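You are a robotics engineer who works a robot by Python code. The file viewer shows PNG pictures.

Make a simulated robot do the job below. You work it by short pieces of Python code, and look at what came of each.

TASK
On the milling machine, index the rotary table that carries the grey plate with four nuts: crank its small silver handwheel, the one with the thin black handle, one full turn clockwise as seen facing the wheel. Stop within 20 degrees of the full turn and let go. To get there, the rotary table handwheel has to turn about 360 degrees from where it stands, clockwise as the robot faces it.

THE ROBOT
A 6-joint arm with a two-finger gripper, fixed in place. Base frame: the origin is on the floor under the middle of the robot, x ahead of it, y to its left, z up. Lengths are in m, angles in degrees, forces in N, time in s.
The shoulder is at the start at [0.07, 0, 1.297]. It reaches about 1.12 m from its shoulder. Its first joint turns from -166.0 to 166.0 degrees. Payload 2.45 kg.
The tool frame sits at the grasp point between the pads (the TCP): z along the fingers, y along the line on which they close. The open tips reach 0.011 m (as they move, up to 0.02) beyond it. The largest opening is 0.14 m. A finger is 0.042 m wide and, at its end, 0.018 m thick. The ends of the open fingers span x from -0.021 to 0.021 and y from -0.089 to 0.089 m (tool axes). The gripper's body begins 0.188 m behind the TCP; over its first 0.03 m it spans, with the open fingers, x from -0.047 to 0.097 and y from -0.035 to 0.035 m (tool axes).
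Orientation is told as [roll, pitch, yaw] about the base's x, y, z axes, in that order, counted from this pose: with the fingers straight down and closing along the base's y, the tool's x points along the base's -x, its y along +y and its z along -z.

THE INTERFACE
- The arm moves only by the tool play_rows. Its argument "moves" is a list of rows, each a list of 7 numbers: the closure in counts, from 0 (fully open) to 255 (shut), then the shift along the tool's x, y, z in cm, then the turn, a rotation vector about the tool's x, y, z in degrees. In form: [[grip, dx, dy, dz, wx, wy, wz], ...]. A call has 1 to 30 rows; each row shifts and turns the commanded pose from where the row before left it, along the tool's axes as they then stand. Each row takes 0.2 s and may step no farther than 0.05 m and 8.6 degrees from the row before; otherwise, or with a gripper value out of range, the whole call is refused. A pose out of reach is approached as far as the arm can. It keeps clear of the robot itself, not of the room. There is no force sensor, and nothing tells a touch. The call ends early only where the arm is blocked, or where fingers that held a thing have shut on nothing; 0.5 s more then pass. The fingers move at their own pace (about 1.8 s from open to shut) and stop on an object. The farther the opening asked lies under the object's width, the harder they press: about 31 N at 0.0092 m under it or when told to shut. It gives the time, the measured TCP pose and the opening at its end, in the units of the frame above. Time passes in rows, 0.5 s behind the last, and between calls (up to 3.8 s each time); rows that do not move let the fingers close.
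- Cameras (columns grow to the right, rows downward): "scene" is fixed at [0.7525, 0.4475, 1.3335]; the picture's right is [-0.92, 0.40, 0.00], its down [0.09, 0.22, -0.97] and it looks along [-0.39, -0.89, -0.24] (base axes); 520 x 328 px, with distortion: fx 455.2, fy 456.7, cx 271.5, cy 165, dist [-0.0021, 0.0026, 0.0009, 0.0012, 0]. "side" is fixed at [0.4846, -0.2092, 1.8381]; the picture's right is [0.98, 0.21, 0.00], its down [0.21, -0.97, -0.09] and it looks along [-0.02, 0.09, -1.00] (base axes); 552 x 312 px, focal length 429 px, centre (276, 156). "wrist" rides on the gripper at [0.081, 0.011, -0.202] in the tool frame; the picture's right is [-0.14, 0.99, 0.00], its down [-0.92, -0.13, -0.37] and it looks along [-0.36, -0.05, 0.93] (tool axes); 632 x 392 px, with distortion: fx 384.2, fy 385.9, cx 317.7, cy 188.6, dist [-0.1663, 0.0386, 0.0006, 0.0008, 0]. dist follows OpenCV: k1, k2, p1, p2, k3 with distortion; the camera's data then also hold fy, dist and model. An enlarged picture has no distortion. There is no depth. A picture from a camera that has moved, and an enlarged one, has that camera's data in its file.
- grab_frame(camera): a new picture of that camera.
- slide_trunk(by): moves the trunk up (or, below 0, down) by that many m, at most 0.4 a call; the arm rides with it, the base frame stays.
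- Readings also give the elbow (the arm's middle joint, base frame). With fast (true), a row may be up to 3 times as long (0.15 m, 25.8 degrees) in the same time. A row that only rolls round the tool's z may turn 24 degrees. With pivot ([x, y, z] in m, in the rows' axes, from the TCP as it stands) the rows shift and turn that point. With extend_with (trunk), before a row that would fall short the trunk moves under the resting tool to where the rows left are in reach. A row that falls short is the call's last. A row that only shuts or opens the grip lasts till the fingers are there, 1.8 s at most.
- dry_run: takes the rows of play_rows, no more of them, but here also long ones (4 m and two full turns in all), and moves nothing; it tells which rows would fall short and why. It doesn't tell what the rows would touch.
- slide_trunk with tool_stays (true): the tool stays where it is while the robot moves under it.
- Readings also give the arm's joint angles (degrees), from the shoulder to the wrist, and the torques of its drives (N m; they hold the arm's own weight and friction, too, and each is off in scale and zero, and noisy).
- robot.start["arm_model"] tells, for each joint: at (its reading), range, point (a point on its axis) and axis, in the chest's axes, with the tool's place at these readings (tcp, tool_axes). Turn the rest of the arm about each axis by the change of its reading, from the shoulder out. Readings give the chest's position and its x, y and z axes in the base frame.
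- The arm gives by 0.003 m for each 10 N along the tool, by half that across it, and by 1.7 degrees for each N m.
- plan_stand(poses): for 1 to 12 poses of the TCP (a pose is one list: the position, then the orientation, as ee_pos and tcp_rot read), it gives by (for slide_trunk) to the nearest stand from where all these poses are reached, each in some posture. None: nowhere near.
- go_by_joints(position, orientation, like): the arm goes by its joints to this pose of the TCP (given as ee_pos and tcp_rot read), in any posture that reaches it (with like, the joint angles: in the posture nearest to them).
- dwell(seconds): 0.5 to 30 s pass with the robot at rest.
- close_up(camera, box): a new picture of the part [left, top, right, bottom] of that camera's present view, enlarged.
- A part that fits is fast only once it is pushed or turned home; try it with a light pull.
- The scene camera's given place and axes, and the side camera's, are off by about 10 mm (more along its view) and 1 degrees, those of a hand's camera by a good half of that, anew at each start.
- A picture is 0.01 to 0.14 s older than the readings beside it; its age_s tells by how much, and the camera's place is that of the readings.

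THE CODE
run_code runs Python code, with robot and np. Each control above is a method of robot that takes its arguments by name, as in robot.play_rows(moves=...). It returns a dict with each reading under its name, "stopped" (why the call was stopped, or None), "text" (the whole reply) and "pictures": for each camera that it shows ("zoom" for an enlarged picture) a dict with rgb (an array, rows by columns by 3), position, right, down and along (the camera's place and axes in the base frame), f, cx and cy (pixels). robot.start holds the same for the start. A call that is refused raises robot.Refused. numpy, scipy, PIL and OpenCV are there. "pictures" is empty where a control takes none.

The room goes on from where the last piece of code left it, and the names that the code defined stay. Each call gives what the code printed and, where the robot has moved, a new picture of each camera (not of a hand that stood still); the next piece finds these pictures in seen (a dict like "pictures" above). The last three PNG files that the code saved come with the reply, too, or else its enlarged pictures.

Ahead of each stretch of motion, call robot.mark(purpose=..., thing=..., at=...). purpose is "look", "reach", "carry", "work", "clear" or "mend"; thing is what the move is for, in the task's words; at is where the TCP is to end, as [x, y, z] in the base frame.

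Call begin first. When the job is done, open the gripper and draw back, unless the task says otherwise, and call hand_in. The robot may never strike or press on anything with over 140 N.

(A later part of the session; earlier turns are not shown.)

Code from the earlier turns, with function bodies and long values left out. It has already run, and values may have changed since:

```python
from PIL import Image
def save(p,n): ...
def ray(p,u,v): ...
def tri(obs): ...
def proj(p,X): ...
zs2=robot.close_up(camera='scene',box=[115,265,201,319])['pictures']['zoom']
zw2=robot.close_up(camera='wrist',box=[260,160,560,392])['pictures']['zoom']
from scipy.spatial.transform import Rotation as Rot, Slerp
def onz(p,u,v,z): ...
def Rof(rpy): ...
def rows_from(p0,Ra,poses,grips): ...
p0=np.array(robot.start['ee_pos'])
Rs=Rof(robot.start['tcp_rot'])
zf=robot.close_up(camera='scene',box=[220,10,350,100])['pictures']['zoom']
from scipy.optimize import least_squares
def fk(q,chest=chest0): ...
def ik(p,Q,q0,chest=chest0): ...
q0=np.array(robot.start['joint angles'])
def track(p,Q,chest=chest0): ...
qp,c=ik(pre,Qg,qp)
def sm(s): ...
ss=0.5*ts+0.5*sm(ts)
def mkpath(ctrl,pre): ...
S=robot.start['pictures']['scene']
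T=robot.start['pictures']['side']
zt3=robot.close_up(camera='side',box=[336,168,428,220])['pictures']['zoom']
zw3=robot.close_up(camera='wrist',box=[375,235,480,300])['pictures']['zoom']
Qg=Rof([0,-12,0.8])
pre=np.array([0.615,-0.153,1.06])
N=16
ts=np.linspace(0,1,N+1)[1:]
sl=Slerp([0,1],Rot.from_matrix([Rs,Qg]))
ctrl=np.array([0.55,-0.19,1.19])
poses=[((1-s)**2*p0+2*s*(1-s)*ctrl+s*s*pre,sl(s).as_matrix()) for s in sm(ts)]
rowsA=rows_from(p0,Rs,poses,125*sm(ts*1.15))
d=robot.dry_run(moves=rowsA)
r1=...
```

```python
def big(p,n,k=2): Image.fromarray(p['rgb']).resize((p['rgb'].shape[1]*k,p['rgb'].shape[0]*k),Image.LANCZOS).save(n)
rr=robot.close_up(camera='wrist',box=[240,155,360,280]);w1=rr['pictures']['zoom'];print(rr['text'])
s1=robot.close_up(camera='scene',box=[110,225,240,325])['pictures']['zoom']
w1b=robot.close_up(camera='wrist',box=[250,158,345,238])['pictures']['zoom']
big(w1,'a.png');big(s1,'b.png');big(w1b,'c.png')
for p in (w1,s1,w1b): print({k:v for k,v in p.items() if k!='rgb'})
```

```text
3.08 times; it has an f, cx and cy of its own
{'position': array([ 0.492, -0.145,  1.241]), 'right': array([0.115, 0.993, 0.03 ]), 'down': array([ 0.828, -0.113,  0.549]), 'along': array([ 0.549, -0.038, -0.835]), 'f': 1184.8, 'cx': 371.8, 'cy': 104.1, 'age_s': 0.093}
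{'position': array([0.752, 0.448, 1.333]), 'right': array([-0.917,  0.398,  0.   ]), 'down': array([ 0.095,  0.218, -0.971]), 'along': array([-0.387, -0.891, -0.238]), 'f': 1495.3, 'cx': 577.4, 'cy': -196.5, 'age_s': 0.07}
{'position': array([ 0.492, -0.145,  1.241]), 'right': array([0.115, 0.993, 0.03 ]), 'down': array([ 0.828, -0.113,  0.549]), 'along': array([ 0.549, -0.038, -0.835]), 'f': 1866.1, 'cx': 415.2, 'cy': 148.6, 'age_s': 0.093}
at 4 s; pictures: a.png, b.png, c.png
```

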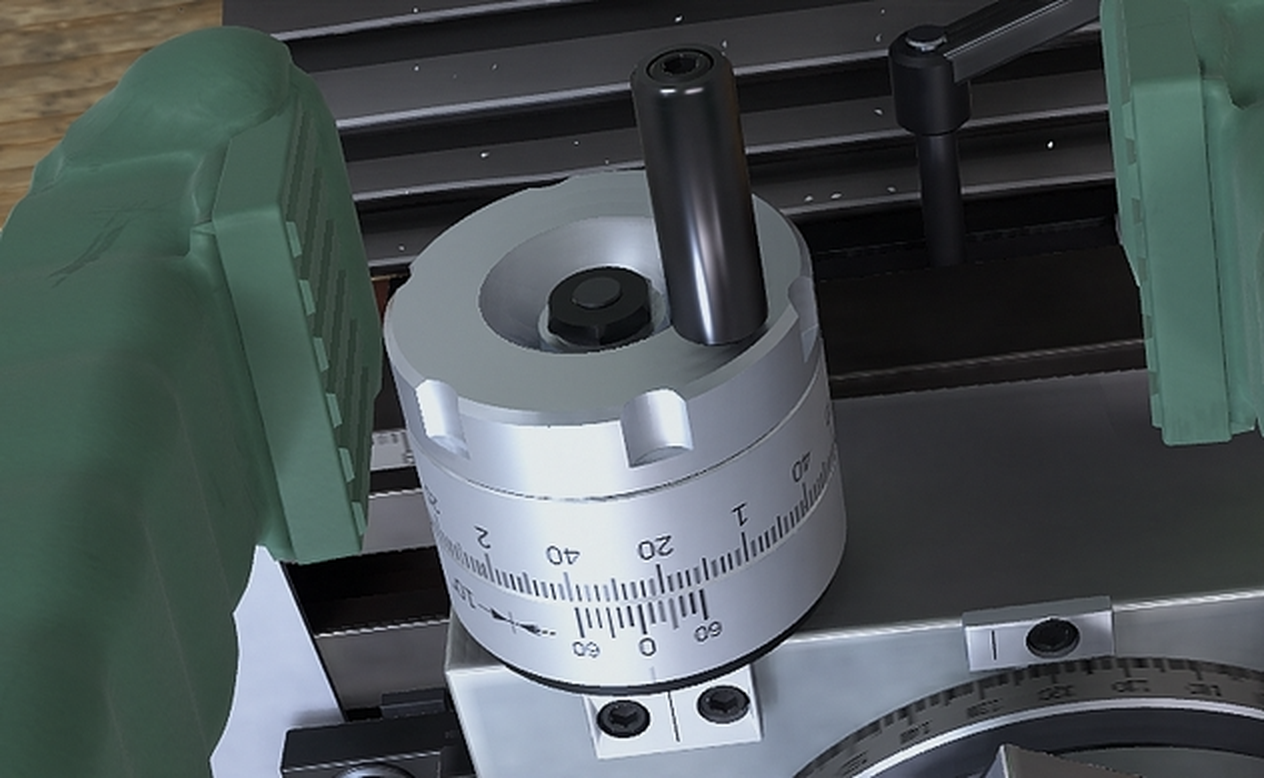

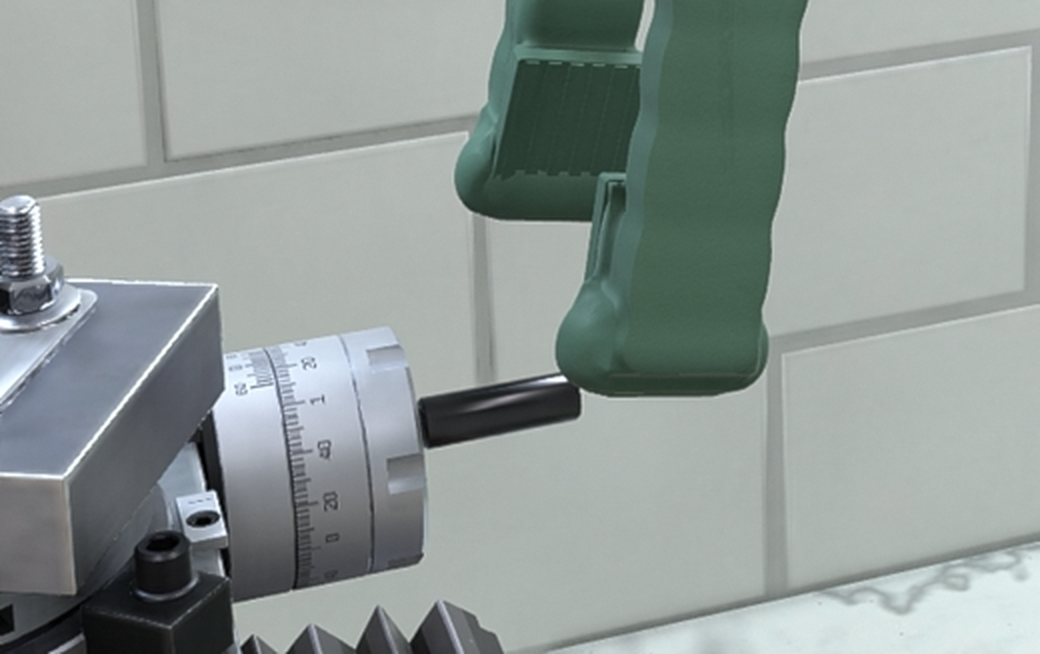

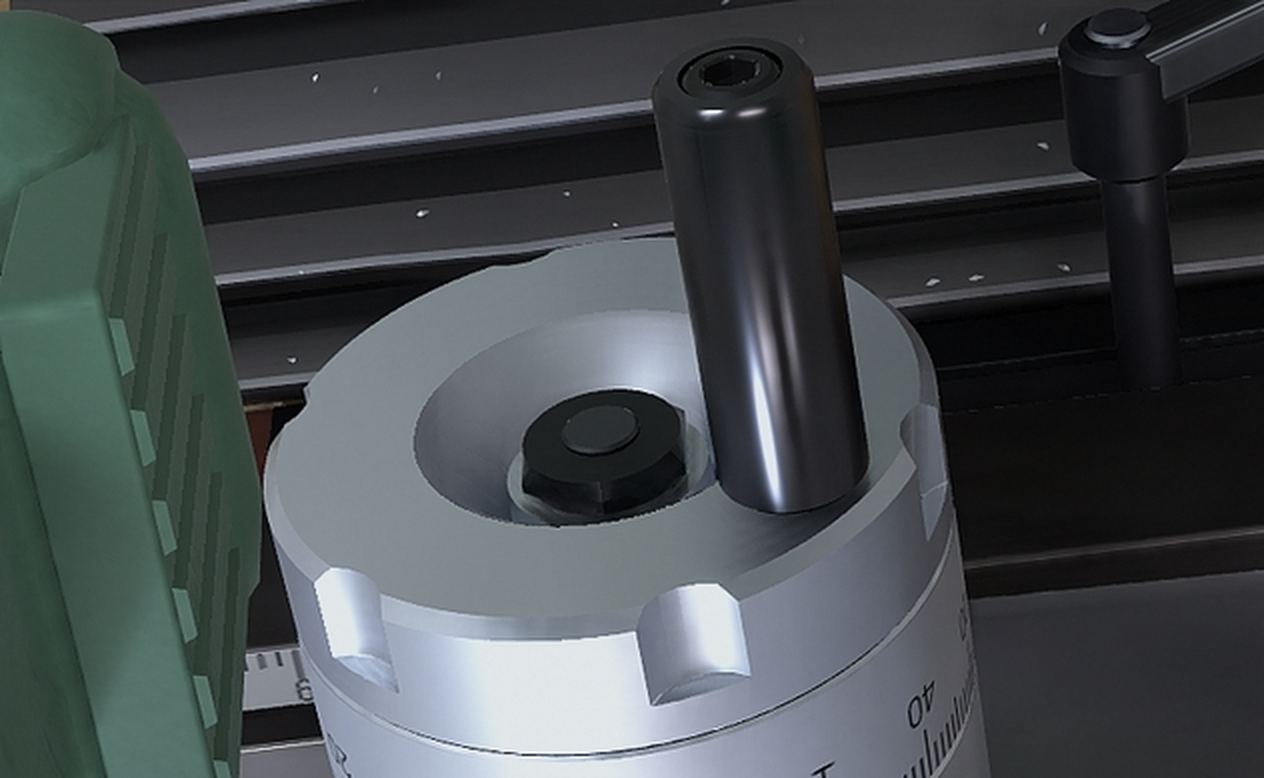

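```python
wl=robot.close_up(camera='wrist',box=[190,150,290,255])['pictures']['zoom']
wr=robot.close_up(camera='wrist',box=[350,130,450,235])['pictures']['zoom']
big(wl,'a.png');big(wr,'b.png');big(zf,'c.png')
```

```text
at 4 s; pictures: a.png, b.png, c.png
```

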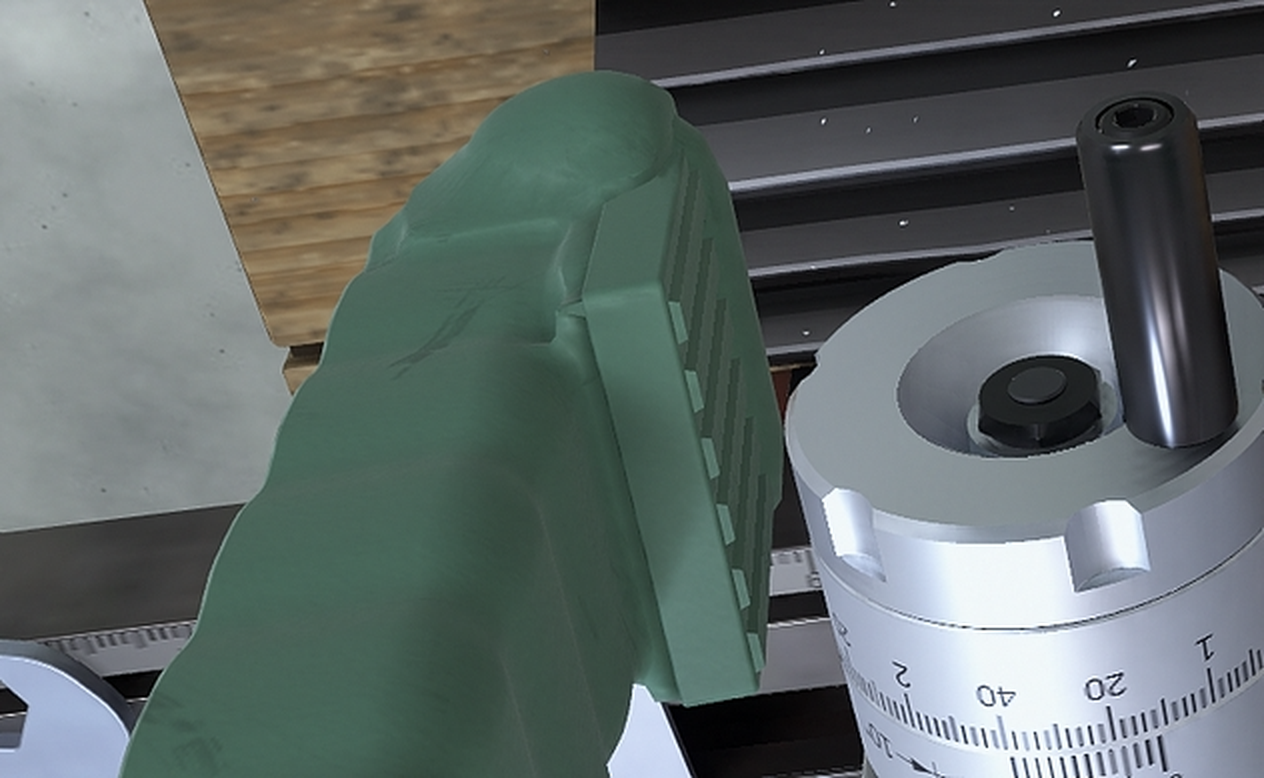

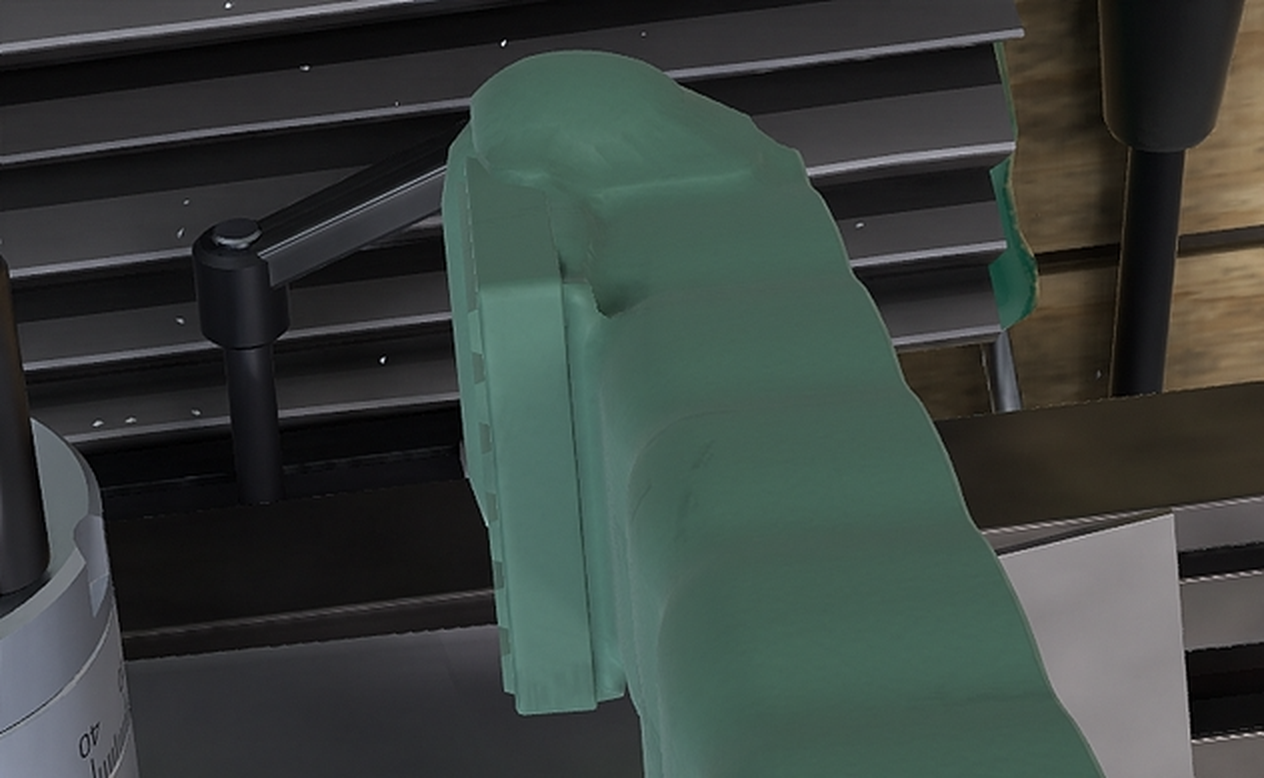

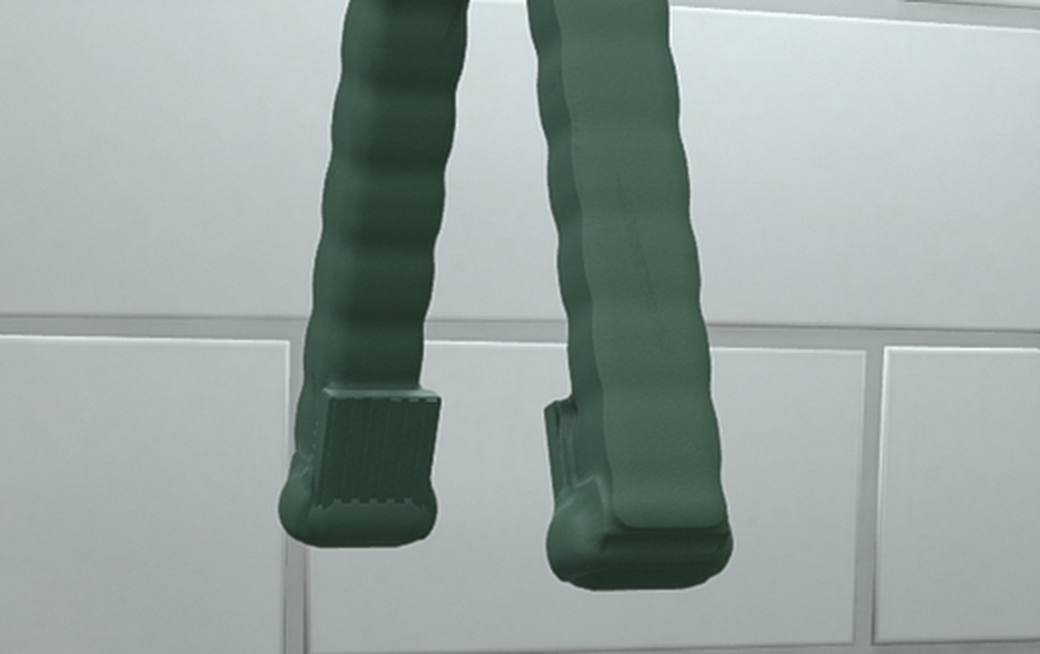

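```python
import cv2
np.set_printoptions(precision=4,suppress=True,linewidth=150)
p1=np.array(r1['ee_pos']);R1=Rof(r1['tcp_rot'])
names=dict(S=6,T=6,W=6,C=3,psi=1,rc=1,ph=1,L=1,rin=1,rf=1,Rw=1,dg=1,rh=1,gap=1,A=3,B=3,I=3,H=3,db=1,pad=5,W0=3)
init=dict(S=np.zeros(6),T=np.zeros(6),W=np.zeros(6),C=[0.66,-0.168,1.0],psi=[0.014],rc=[0.02],ph=[0.5],L=[0.036],rin=[0.013],rf=[0.025],Rw=[0.027],dg=[0.013],rh=[0.006],gap=[0.001],A=[0.71,-0.16,1.02],B=[0.71,-0.175,1.02],I=[0.71,-0.12,1.02],H=[0.66,-0.12,0.94],db=[0.001],pad=[0.016,0.035,-0.015,0.066,-0.02],W0=np.zeros(3))
def unpack(x):
    o={};i=0
    for k,n in names.items(): o[k]=x[i:i+n] if n>1 else x[i];i+=n
    return o
def cam(p,e,extra=None):
    M=np.stack([p['right'],p['down'],p['along']],1);M2=M@Rot.from_rotvec(e[3:]+(0 if extra is None else extra)).as_matrix()
    return dict(p,position=p['position']+M@e[:3],right=M2[:,0],down=M2[:,1],along=M2[:,2])
def axes(o): return np.array([np.cos(o['psi']),np.sin(o['psi']),0]),np.array([-np.sin(o['psi']),np.cos(o['psi']),0]),np.array([0,0,1.])
th=np.linspace(0,2*np.pi,241)
def circ(o,c,r):
    ax,ey,ez=axes(o);return c+r*(np.outer(np.cos(th),ey)+np.outer(np.sin(th),ez))
def dcurve(P,pts):
    out=[];a=P[:-1];d=P[1:]-a
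    for q in pts:
        t=np.clip(((q-a)*d).sum(1)/(d*d).sum(1),0,1);e=q-(a+t[:,None]*d);n=np.linalg.norm(e,axis=1);i=n.argmin()
        out.append(n[i]*np.sign(d[i,0]*e[i,1]-d[i,1]*e[i,0]))
    return np.array(out)
def dcyl(p,c,ax,r,pts):
    out=[]
    for q in pts:
        o,d=ray(p,*q);n=np.cross(d,ax);n/=np.linalg.norm(n);out.append((abs((c-o)@n)-r)*p['f']/((c-o)@p['along']))
    return np.array(out)
def res(x,verbose=False):
    o=unpack(x);ax,ey,ez=axes(o);C=o['C'];hb=C+o['rc']*(np.cos(o['ph'])*ey+np.sin(o['ph'])*ez);tip=hb-o['L']*ax
    c=dict(zs2=cam(zs2,o['S']),s1=cam(s1,o['S']),zf=cam(zf,o['S']),zt3=cam(zt3,o['T']),zw3=cam(zw3,o['W'],o['W0']),w1=cam(w1,o['W']),w1b=cam(w1b,o['W']),wl=cam(wl,o['W']),wr=cam(wr,o['W']))
    k=lambda n:1 if n in('zt3','zw3') else 2
    a,b,cc,b0,c0=o['pad'];R=[]
    P=[(tip,'w1b',729,70,1),(tip,'zw3',358,55,1),(tip,'zs2',829,246,1),(tip,'zt3',91,68,1.5),
       (o['A'],'w1',723,703,1),(o['A'],'zw3',355,357,1),(o['A'],'zt3',361,143,1),(o['B'],'w1',623,718,1),(o['B'],'zw3',307,364,1),(o['B'],'zt3',356,183,1),
       (o['I'],'w1',1052,636,1),(o['I'],'zt3',373,11,1),(o['I'],'zs2',142,476,1),(o['H'],'w1b',1116,25,1),(o['H'],'zw3',394,41,1),(o['H'],'zt3',186,14,2),
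       (C+o['db']*ax,'w1b',601,429,1),(C+o['db']*ax,'zw3',292,158,1),
       (p1+R1@[a,-b,cc],'wl',660,283,2),(p1+R1@[-a,-b,cc],'wl',758,694,2),(p1+R1@[a,b,cc],'wr',481,288,2),(p1+R1@[-a,b,cc],'wr',519,715,2),
       (p1+R1@[-a,-b,cc],'s1',518,58,1.5),(p1+R1@[-a,b,cc],'s1',599,177,1.5),
       (p0+Rs@[-a,-b0,c0],'zf',328,395,2),(p0+Rs@[a,-b0,c0],'zf',441,399,2),(p0+Rs@[-a,b0,c0],'zf',545,408,2)]
    for X,n,u,v,s in P:
        R.append((proj(c[n],X)-np.array([u,v])/k(n))/s)
    for cen,r,n,pts in [(C,o['rin'],'w1b',[(414,440),(440,383),(500,340),(560,318),(620,309),(680,313),(440,492),(500,520),(560,526),(620,521),(680,502)]),
        (C,o['rf'],'w1b',[(281,490),(300,545),(400,600),(500,619),(600,616),(760,573),(850,516),(912,380),(890,318)]),
        (C+o['dg']*ax,o['Rw'],'zs2',[(390,139),(420,215),(440,320),(452,440),(452,540),(443,578)]),
        (C+o['dg']*ax,o['Rw'],'w1',[(415,440),(470,483),(560,499),(650,490),(740,452),(800,398),(822,355)]),
        (C+o['dg']*ax,o['Rw'],'zt3',[(240,68),(244,100),(236,160),(220,205),(205,226)]),
        (hb-o['gap']*ax,o['rh'],'w1b',[(725,490),(755,510),(790,513),(830,502),(860,480)])]:
        R.append(dcurve(proj(c[n],circ(o,cen,r)),np.array(pts)/k(n)))
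    for cen,r,n,pts in [(hb,o['rh'],'zs2',[(560,250),(800,206),(570,342),(815,294)]),(hb,o['rh'],'w1b',[(657,130),(712,440),(820,110),(864,420)]),(hb,o['rh'],'zt3',[(100,54),(195,70),(95,84),(190,104)]),
        (C,o['Rw'],'zs2',[(250,162),(450,126),(250,619),(480,570)])]:
        R.append(dcyl(c[n],cen,ax,r,np.array(pts)/k(n)))
    R+= [o['S']/np.array([.006,.006,.01,.012,.012,.012]),o['T']/np.array([.006,.006,.01,.012,.012,.012]),o['W']/np.array([.004,.004,.006,.007,.007,.007]),o['W0']/0.002,[(o['psi']-0.014)/0.01,(o['gap']-0.001)/0.001,(b-0.035)/0.002]]
    if verbose:
        for r in R: print(np.round(r,1))
        print('hb',hb,'tip',tip)
    return np.concatenate(R)
x0=np.concatenate([np.array(init[k],float) for k in names])
sol=least_squares(res,x0,x_scale=0.01);o=unpack(sol.x);sd=unpack(np.sqrt(np.diag(np.linalg.inv(sol.jac.T@sol.jac))))
res(sol.x,True)
for k in o: print(k,np.round(o[k],4),np.round(sd[k],4))
print(np.degrees(o['ph']))
```

```text
[ 0.7 -0. ]
[ 0.7 -0.1]
[ 0.1 -0. ]
[-0.  -0.4]
[0.  0.6]
[-0.7 -0.5]
[ 0.1 -0.8]
[0.  0.3]
[-0.6 -0.1]
[-0.  -0.7]
[ 0.2 -0.5]
[1.3 0.6]
[ 0.6 -0.1]
[-0.3  0.1]
[ 0.3 -0.4]
[ 0.6 -0.2]
[-1.1 -0.3]
[0.1 0.8]
[-0.1 -0.6]
[-0.3 -0.5]
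[0.1 0.6]
[0.2 0.6]
[1.  0.8]
[-0.6 -0.4]
[-0.   0.5]
[-0.  -0.5]
[-0. -0.]
[-0.1 -0.7 -0.7 -0.9 -0.9 -0.4  0.8  0.9  0.9  0.1  0.2]
[ 1.5 -2.2  0.8  0.1 -0.6 -2.4 -2.4  2.7  1.3]
[-0.8 -0.1  0.8  0.4 -0.9 -0.1]
[ 0.5 -0.4  0.3 -0.3  0.4  0.5 -1.1]
[-0.6 -0.4 -0.8  0.7 -1.4]
[ 0.4 -0.2 -0.3  0.3  0.2]
[-0.4 -0.8 -0.5 -0.9]
[1.2 0.7 1.3 0.8]
[-2.2  1.3 -1.8 -1.4]
[-0.4  0.   0.1 -0.5]
[ 0.8 -0.8 -0.1  0.6  0.2 -0.6]
[-0.4  0.9  0.7 -0.6  0.4  0.8]
[ 0.5 -0.6  1.2 -0.5 -0.5  1. ]
[ 1.3 -0.7  0.4]
[-1.4  0.8 -0.5]
hb [ 0.6572 -0.1585  1.0127] tip [ 0.6215 -0.1585  1.0127]
S [ 0.0048 -0.0047 -0.0008  0.0069  0.0026 -0.0069] [0.0033 0.0041 0.0039 0.0046 0.0045 0.0029]
T [-0.0027  0.0051  0.0073 -0.0073  0.0053  0.0098] [0.0044 0.0043 0.0048 0.0052 0.0055 0.0039]
W [ 0.0019 -0.0023  0.0073 -0.0036 -0.0034  0.0067] [0.0006 0.0017 0.0032 0.0028 0.003  0.0028]
C [ 0.6572 -0.1737  1.0004] [0.0011 0.0003 0.0041]
psi -0.0004 0.0034
rc 0.0195 0.0002
ph 0.6804 0.0083
L 0.0357 0.0003
rin 0.0141 0.0001
rf 0.0247 0.0002
Rw 0.0262 0.0002
dg 0.0115 0.0002
rh 0.0055 0.0001
gap 0.0018 0.0002
A [ 0.7072 -0.1651  1.0227] [0.0013 0.0004 0.004 ]
B [ 0.7079 -0.1777  1.0226] [0.0013 0.0004 0.004 ]
I [ 0.7049 -0.1236  1.0196] [0.0013 0.0004 0.0039]
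H [ 0.6629 -0.1286  0.9411] [0.0015 0.0005 0.0045]
db 0.0013 0.0002
pad [ 0.016   0.0341 -0.0192  0.0654 -0.0243] [0.0002 0.0003 0.0039 0.0016 0.0039]
W0 [ 0.0027 -0.0013  0.0008] [0.0015 0.0016 0.0018]
38.98668953292024
at 4 s; pictures: none, as the robot has not moved
```

```python
def overlay(p,e,n,o=o,ph=None,k=2):
    ph=o['ph'] if ph is None else ph
    c=cam(p,e);im=cv2.resize(p['rgb'],None,fx=k,fy=k,interpolation=cv2.INTER_CUBIC)
    ax,ey,ez=axes(o);C=o['C'];hb=C+o['rc']*(np.cos(ph)*ey+np.sin(ph)*ez)
    for cen,r,col in [(C,o['rin'],(255,0,0)),(C,o['rf'],(255,0,0)),(C+o['dg']*ax,o['Rw'],(0,160,0)),(hb-o['gap']*ax,o['rh'],(255,255,0)),(hb-o['L']*ax,o['rh'],(255,255,0))]:
        for q in proj(c,circ(o,cen,r))[::4]: cv2.circle(im,tuple(np.round(q*k).astype(int).tolist()),1,col,-1)
    Image.fromarray(im).save(n)
overlay(w1,o['W'],'a.png');overlay(zs2,o['S'],'b.png');overlay(zt3,o['T'],'c.png')
def oncyl(p,e,u,v):
    O,d=ray(cam(p,e),u,v);ax,ey,ez=axes(o);M=np.stack([ey,ez]);a=M@(O-o['C']);b=M@d
    t=(-a@b-np.sqrt((a@b)**2-(b@b)*(a@a-o['Rw']**2)))/(b@b);q=a+t*b;return round(np.degrees(np.arctan2(q[1],q[0])),1)
print('w1: 2,40,20,1,40, vern0',[oncyl(w1,o['W'],u/2,v/2) for u,v in [(490,575),(570,598),(662,592),(746,560),(807,510),(641,605)]])
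print('w1 notches',[oncyl(w1,o['W'],u/2,v/2) for u,v in [(428,436),(468,457),(631,467),(692,448)]])
print('zs2: 20,1,40,20,0',[oncyl(zs2,o['S'],u/2,v/2) for u,v in [(300,196),(315,264),(330,354),(340,449),(345,531)]])
print('zs2 notches',[oncyl(zs2,o['S'],u/2,v/2) for u,v in [(441,165),(455,209),(480,364),(485,430)]])
```

```text
w1: 2,40,20,1,40, vern0 [np.float64(128.9), np.float64(104.8), np.float64(80.7), np.float64(56.9), np.float64(32.7), np.float64(86.7)]
w1 notches [np.float64(141.9), np.float64(126.3), np.float64(82.4), np.float64(66.4)]
zs2: 20,1,40,20,0 [np.float64(80.4), np.float64(56.8), np.float64(32.9), np.float64(9.0), np.float64(-14.9)]
zs2 notches [np.float64(83.0), np.float64(65.6), np.float64(23.5), np.float64(6.5)]
at 4 s; pictures: a.png, b.png, c.png
```

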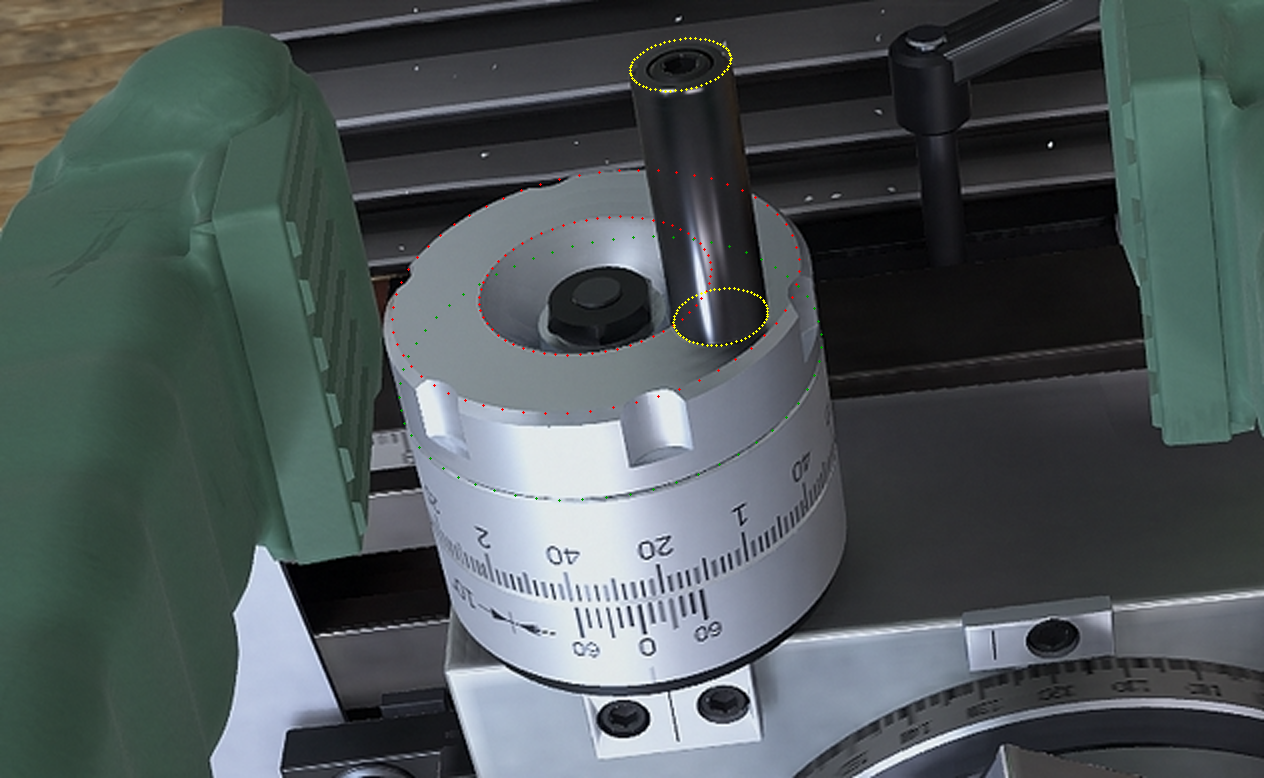

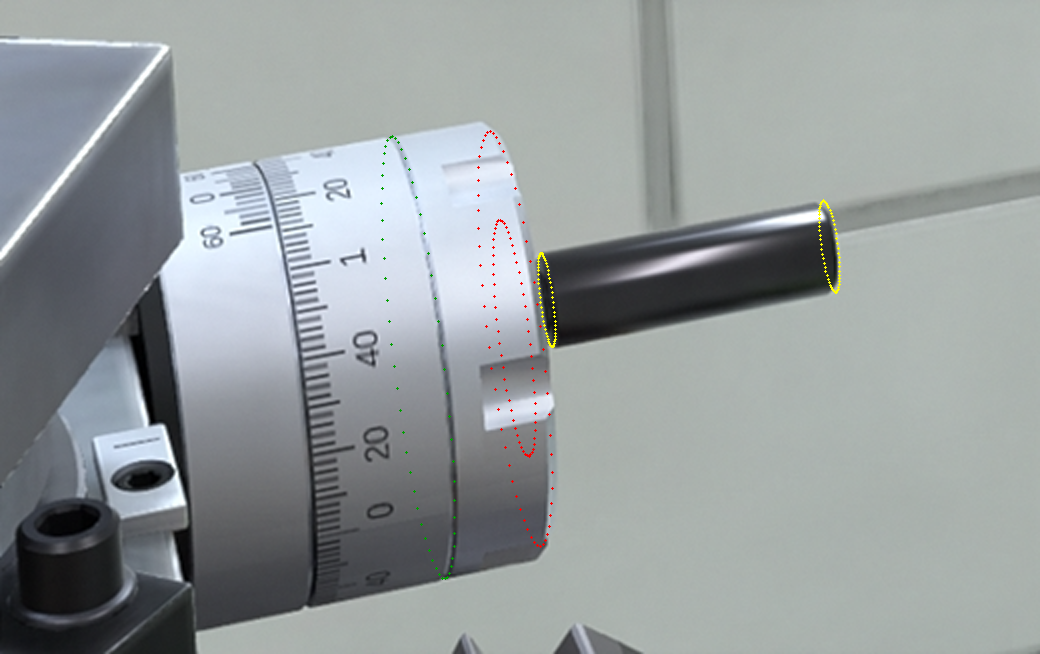

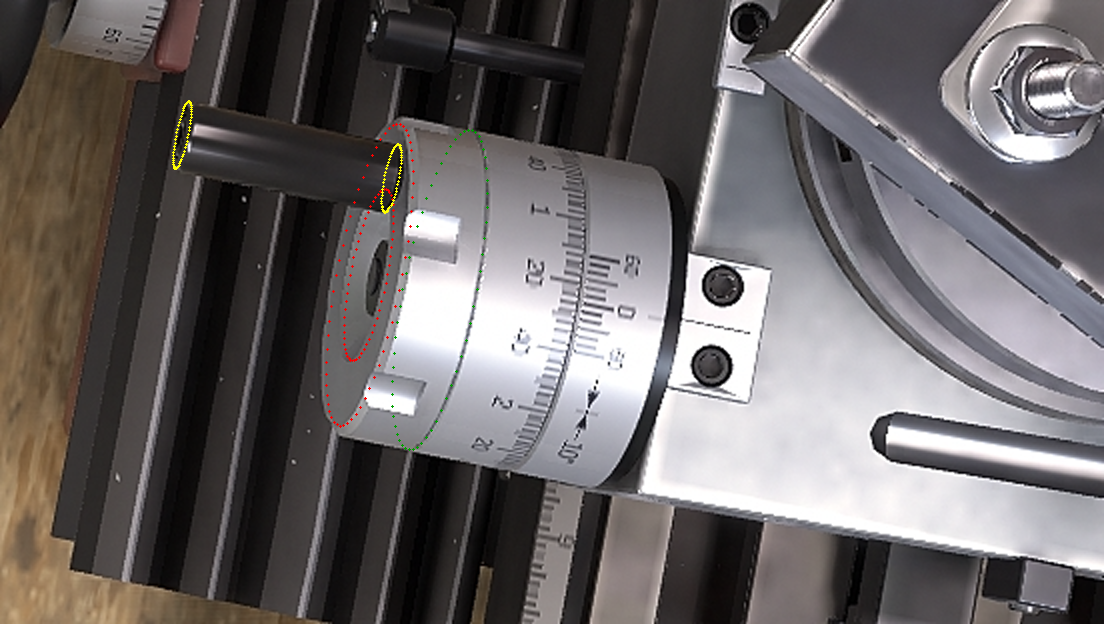

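```python
g=np.array([0.630,-0.1585,1.012]);Qw=Rof([0,-11.8,0.3])
sl=Slerp([0,1],Rot.from_matrix([R1,Qw]));ts=np.linspace(0,1,8)[1:];ctrl=np.array([0.627,-0.1585,1.04])
poses=[((1-s)**2*p1+2*s*(1-s)*ctrl+s*s*g,sl(s).as_matrix()) for s in sm(ts)]
robot.mark(purpose='reach',thing='thin black handle of the rotary table handwheel',at=g.tolist())
r2=robot.play_rows(moves=rows_from(p1,R1,poses,125+(200-125)*ts));print(r2['text'])
w2=robot.close_up(camera='wrist',box=[235,115,385,250])['pictures']['zoom']
s2=robot.close_up(camera='scene',box=[110,235,240,325])['pictures']['zoom']
overlay(w2,o['W'],'a.png');big(s2,'b.png')
```

```text
time: 5.6
ee_pos: [0.63, -0.1577, 1.0132]
tcp_rot: [0.1, -11.9, 0.4]
gripper_width: 0.0296
joint angles: [17.8, 34.2, 0.0, 110.7, 9.2, 24.2, -26.3]
joint torques: [1.08, -18.64, 1.76, -10.08, 0.01, -0.23, 0.22]
elbow: [0.3234, -0.0811, 1.6179]
joints allow a turn about the tool's z of: [200.0, -140.0]
trunk travel left (down, up): [-0.107, 0.123]
chest position: [0.04, 0.0006, 1.2965]
chest axes: [[1.0, 0.0, 0.0], [0.0, 1.0, 0.0], [0.0, 0.0, 1.0]]
at 6 s; pictures: scene, wrist, side, a.png, b.png
```

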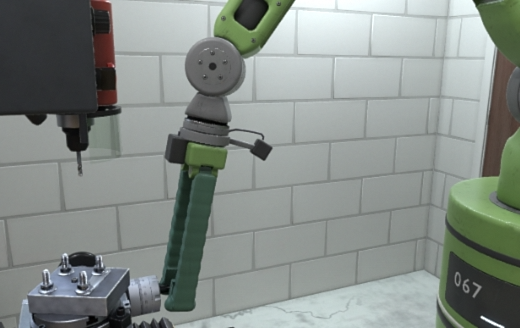

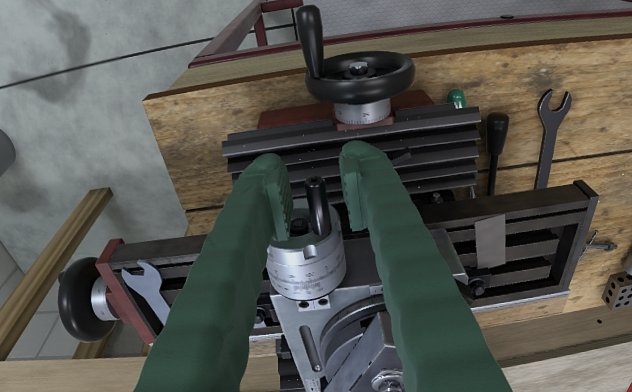

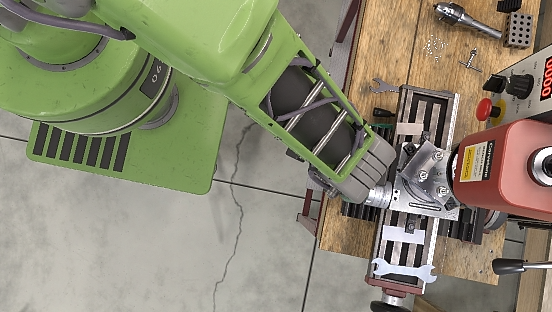

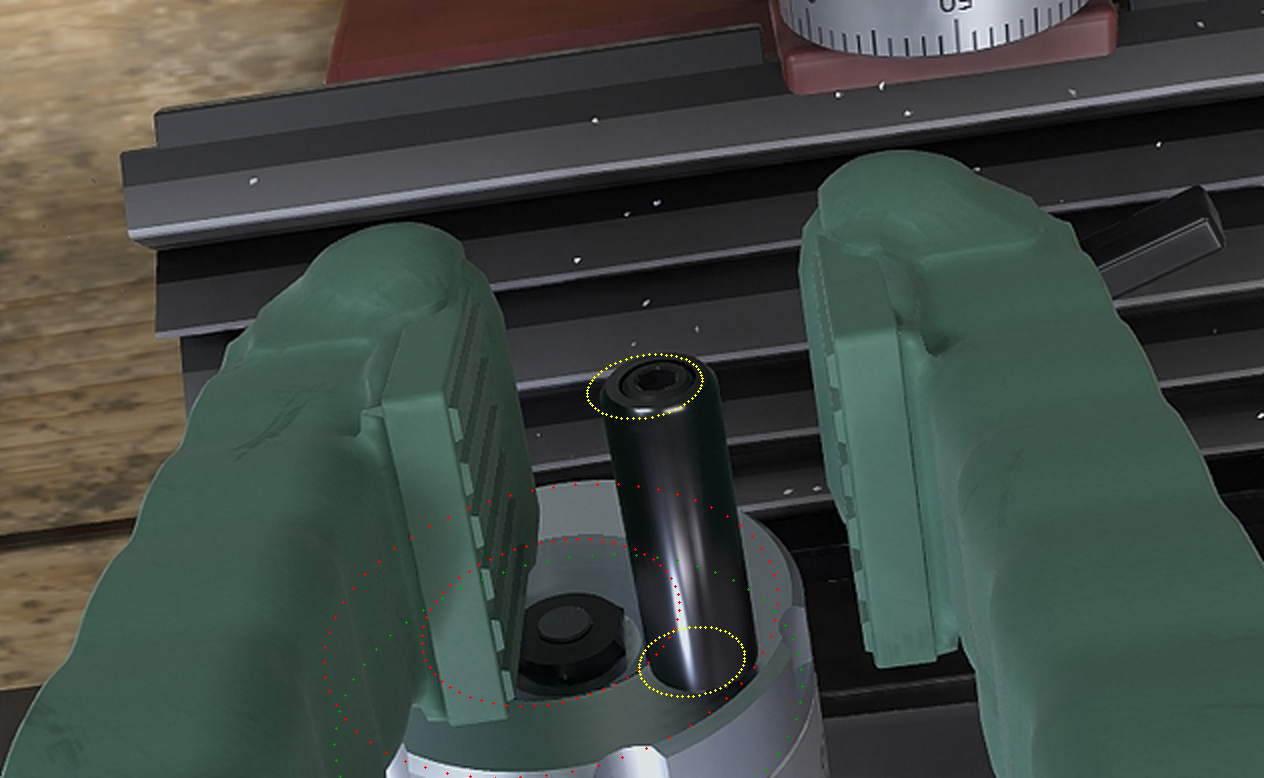

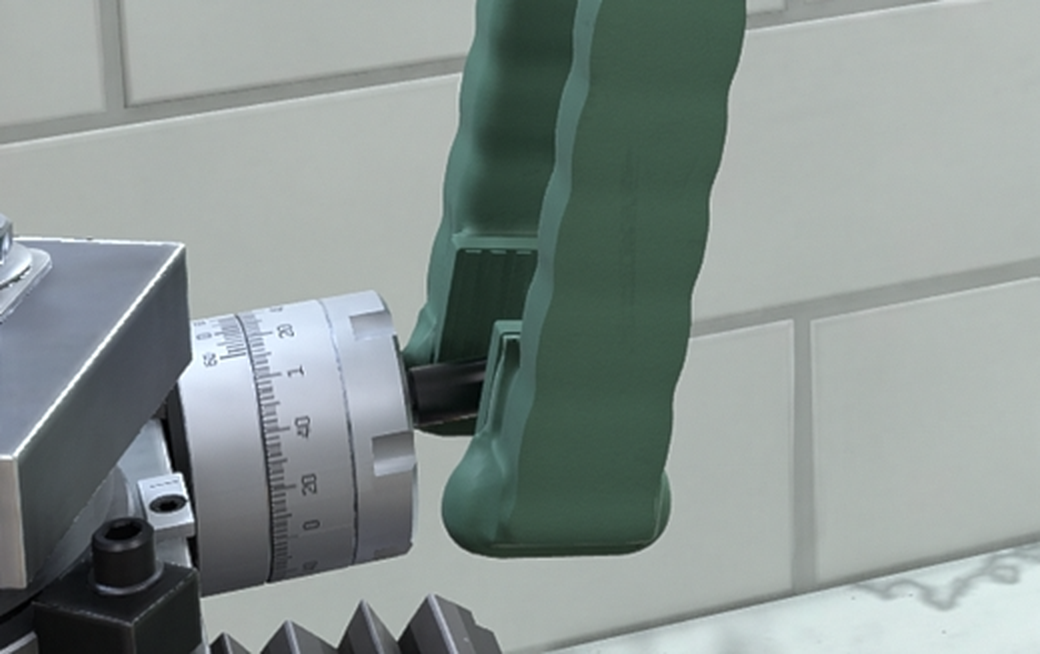

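```python
p2=np.array(r2['ee_pos']);R2=Rof(r2['tcp_rot'])
def intool(p,u,v,tz,P,R):
    O,d=ray(cam(p,o['W']),u/2,v/2);O=R.T@(O-P);d=R.T@d;return O+d*(tz-O[2])/d[2]
print('tip',intool(w2,659,381,-0.001,p2,R2),'base',intool(w2,703,657,0.006,p2,R2))
for q in [(446,395),(836,337),(507,718),(876,668)]: print(intool(w2,*q,-0.0175,p2,R2))
cS=cam(s2,o['S'])
for nm,u,v,y in [('bulb front',443,510,-0.1585+0.023),('bulb rear',670,497,-0.1585+0.023),('tip',550,557,-0.1585+0.027),('far pad root',457,249,-0.1585-0.0145),('near pad root',495,321,-0.1585+0.0145)]:
    O,d=ray(cS,u/2,v/2);print(nm,O+d*(y-O[1])/d[1])
```

```text
tip [ 0.0085  0.0007 -0.001 ] base [-0.0247  0.0003  0.006 ]
[ 0.0161 -0.0166 -0.0175]
[ 0.0164  0.0173 -0.0175]
[-0.0159 -0.0169 -0.0175]
[-0.0158  0.0171 -0.0175]
bulb front [ 0.6543 -0.1355  1.0004]
bulb rear [ 0.6103 -0.1355  0.9933]
tip [ 0.6351 -0.1315  0.9882]
far pad root [ 0.6428 -0.173   1.0355]
near pad root [ 0.6412 -0.144   1.0333]
at 6 s; pictures: none, as the robot has not moved
```

```python
ax,ey,ez=axes(o);rc=0.0194;ph0=o['ph']
g2=p2+np.array([-0.001,0.0002,0])
robot.mark(purpose='reach',thing='thin black handle of the rotary table handwheel',at=g2.tolist())
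r3=robot.play_rows(moves=rows_from(p2,Qw,[(g2,Qw),(g2,Qw)],[220,255]));print(r3['text'])
def cp(a): 
    a=np.radians(a);return g2+rc*((np.cos(ph0+a)-np.cos(ph0))*ey+(np.sin(ph0+a)-np.sin(ph0))*ez)
w3=robot.close_up(camera='wrist',box=[235,115,385,250])['pictures']['zoom']
if 0.005<r3['gripper_width']<0.014:
    robot.mark(purpose='work',thing='rotary table handwheel',at=cp(30).tolist())
    r4=robot.play_rows(moves=rows_from(g2,Qw,[(cp(a),Qw) for a in (5,13,22,30)],[255]*4));print(r4['text'],cp(30))
w4=robot.close_up(camera='wrist',box=[235,135,385,315])['pictures']['zoom']
s4=robot.close_up(camera='scene',box=[115,265,201,319])['pictures']['zoom']
big(w3,'a.png');big(w4,'b.png');big(s4,'c.png')
```

```text
time: 6.6
ee_pos: [0.6297, -0.1575, 1.0141]
tcp_rot: [0.1, -11.8, 0.0]
gripper_width: 0.0069
joint angles: [17.7, 34.1, 0.0, 110.9, 9.0, 24.0, -25.6]
joint torques: [0.87, -18.85, 1.6, -9.91, -0.17, -0.43, 0.32]
elbow: [0.3253, -0.0819, 1.619]
joints allow a turn about the tool's z of: [200.0, -140.0]
trunk travel left (down, up): [-0.107, 0.123]
chest position: [0.0399, 0.0007, 1.2965]
chest axes: [[1.0, 0.0, 0.0], [0.0, 1.0, -0.0001], [0.0, 0.0001, 1.0]]
time: 7.7
ee_pos: [0.629, -0.1651, 1.0196]
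tcp_rot: [0.1, -11.7, 0.0]
gripper_width: 0.0069
joint angles: [18.5, 33.8, 0.0, 110.4, 9.1, 25.0, -26.4]
joint torques: [2.14, -19.54, 1.5, -11.2, -0.3, -0.73, 0.42]
elbow: [0.3209, -0.0861, 1.6218]
joints allow a turn about the tool's z of: [200.0, -140.0]
trunk travel left (down, up): [-0.107, 0.123]
chest position: [0.0398, 0.0008, 1.2965]
chest axes: [[1.0, 0.0, 0.0001], [0.0, 1.0, -0.0002], [-0.0001, 0.0002, 1.0]] [ 0.629  -0.1656  1.0191]
at 8 s; pictures: scene, wrist, side, a.png, b.png, c.png
```

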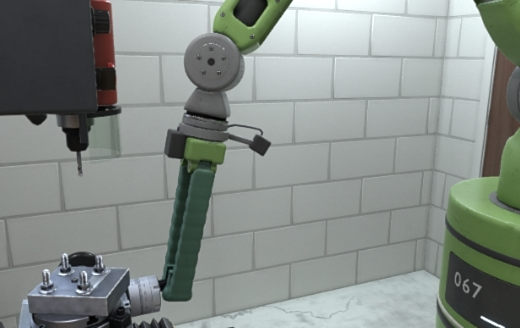

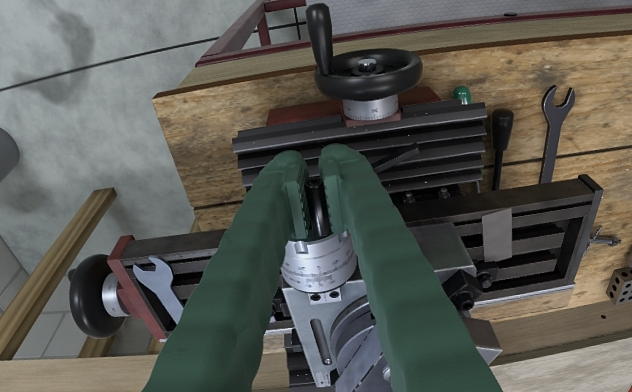

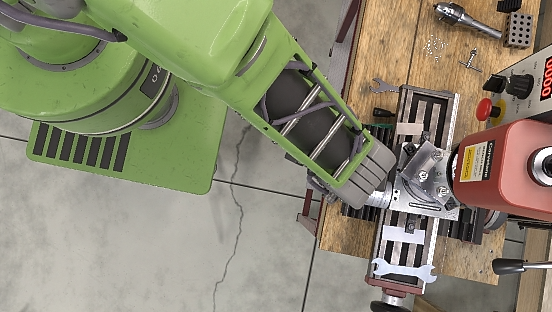

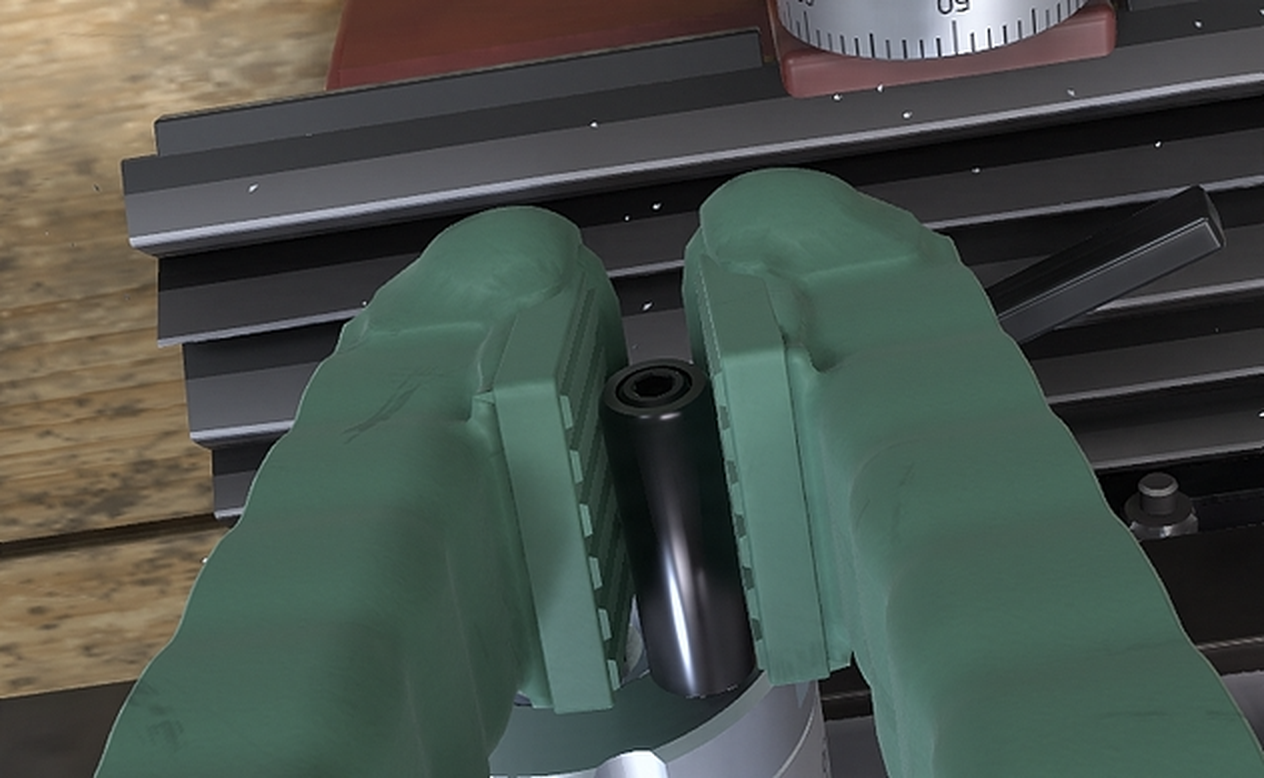

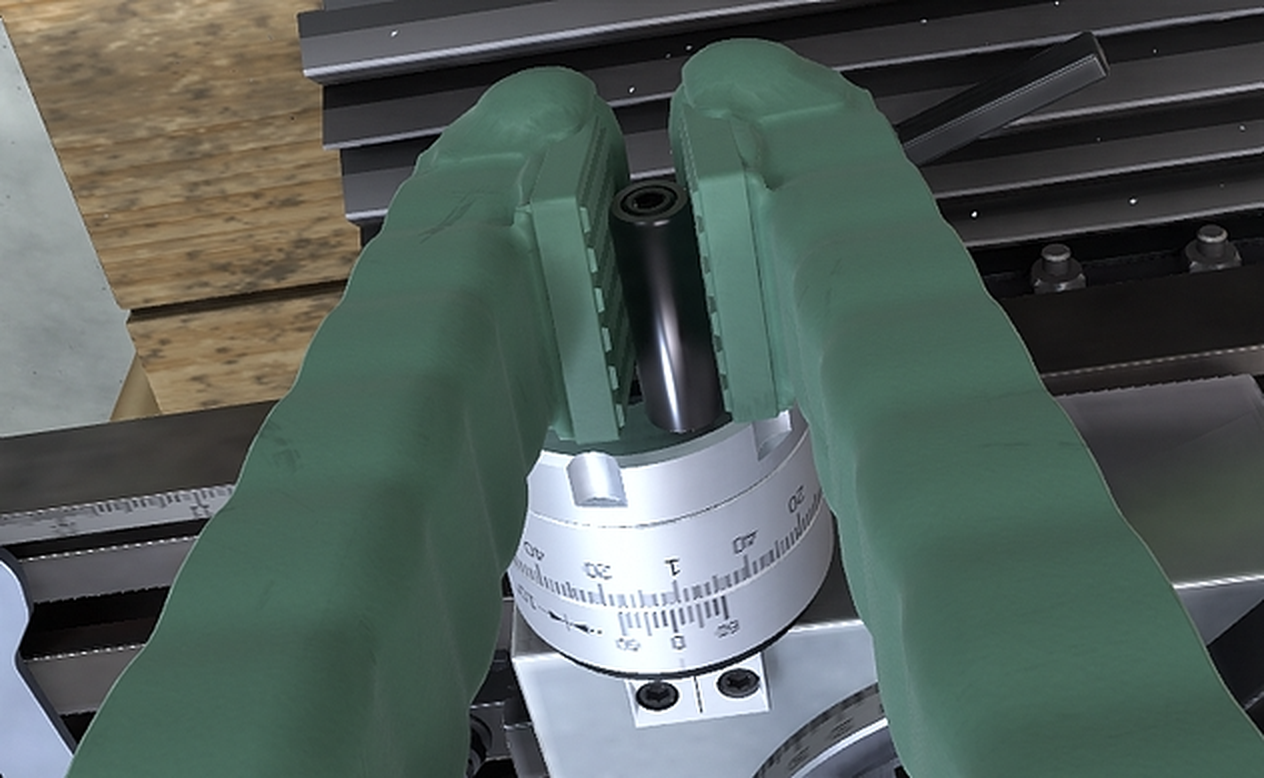

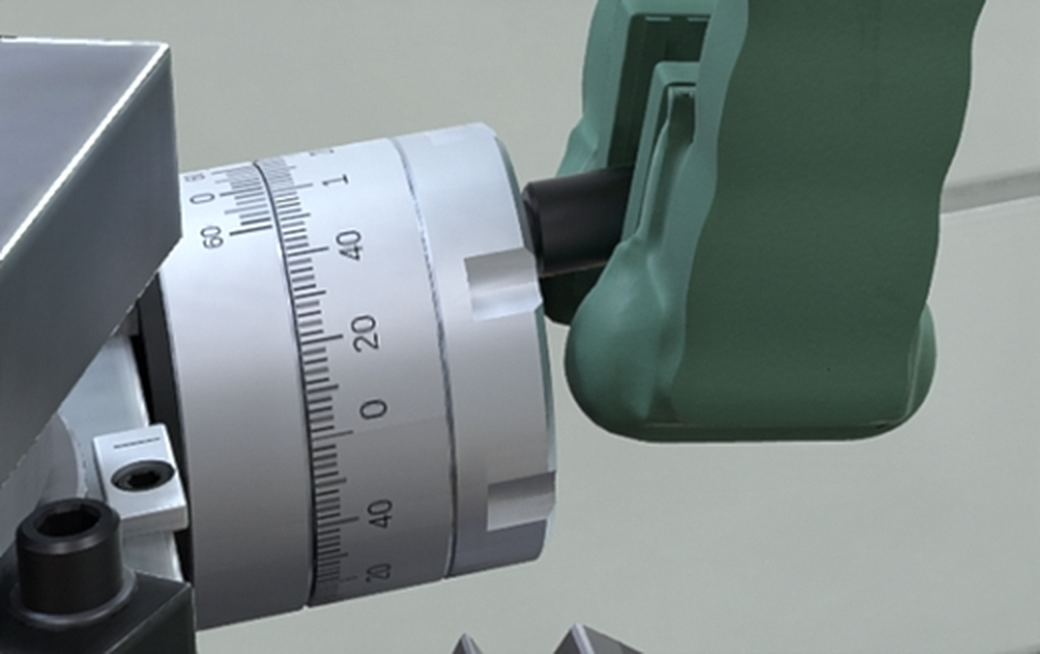

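```python
bel=tri([(cam(zw2,o['W'],o['W0']),502/2,207/2),(cam(w2,o['W']),122/2,152/2),(cam(zt3,o['T']),25,280)]);print('bellows corner',bel)
if bel[0][2]<0.94:
    st=np.array([5,9]+[12]*25+[9,5,2.]);ang=30+np.cumsum(st)*331/st.sum()
    rowsC=rows_from(cp(30),Qw,[(cp(a),Qw) for a in ang],[255]*len(ang))
    d=robot.dry_run(moves=rowsC);print(d['text'])
    if 'every row is in reach' in d['text']:
        robot.mark(purpose='work',thing='rotary table handwheel',at=cp(361).tolist())
        r5=robot.play_rows(moves=rowsC);print(r5['text'],r5['stopped'],cp(361))
        w5=robot.close_up(camera='wrist',box=[235,135,385,315])['pictures']['zoom']
        s5=robot.close_up(camera='scene',box=[115,265,201,319])['pictures']['zoom']
        t5=robot.close_up(camera='side',box=[290,90,490,250])['pictures']['zoom']
        big(w5,'a.png');big(s5,'b.png');big(t5,'c.png')
```

```text
bellows corner (array([ 0.6297, -0.2291,  0.9222]), [np.float64(0.6), np.float64(2.3), np.float64(1.8)])
every row is in reach
time: 14.2
ee_pos: [0.6294, -0.1575, 1.0124]
tcp_rot: [0.2, -11.8, 0.0]
gripper_width: 0.0069
joint angles: [17.7, 34.2, 0.0, 111.0, 9.1, 23.8, -25.6]
joint torques: [3.56, -19.02, 1.67, -10.45, -0.6, -0.76, 0.35]
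elbow: [0.3218, -0.0804, 1.6163]
joints allow a turn about the tool's z of: [200.0, -140.0]
trunk travel left (down, up): [-0.107, 0.123]
chest position: [0.0399, 0.001, 1.2965]
chest axes: [[1.0, 0.0, 0.0], [0.0, 1.0, -0.0003], [0.0, 0.0003, 1.0]] None [ 0.629  -0.1577  1.0135]
at 14 s; pictures: scene, wrist, side, a.png, b.png, c.png
```

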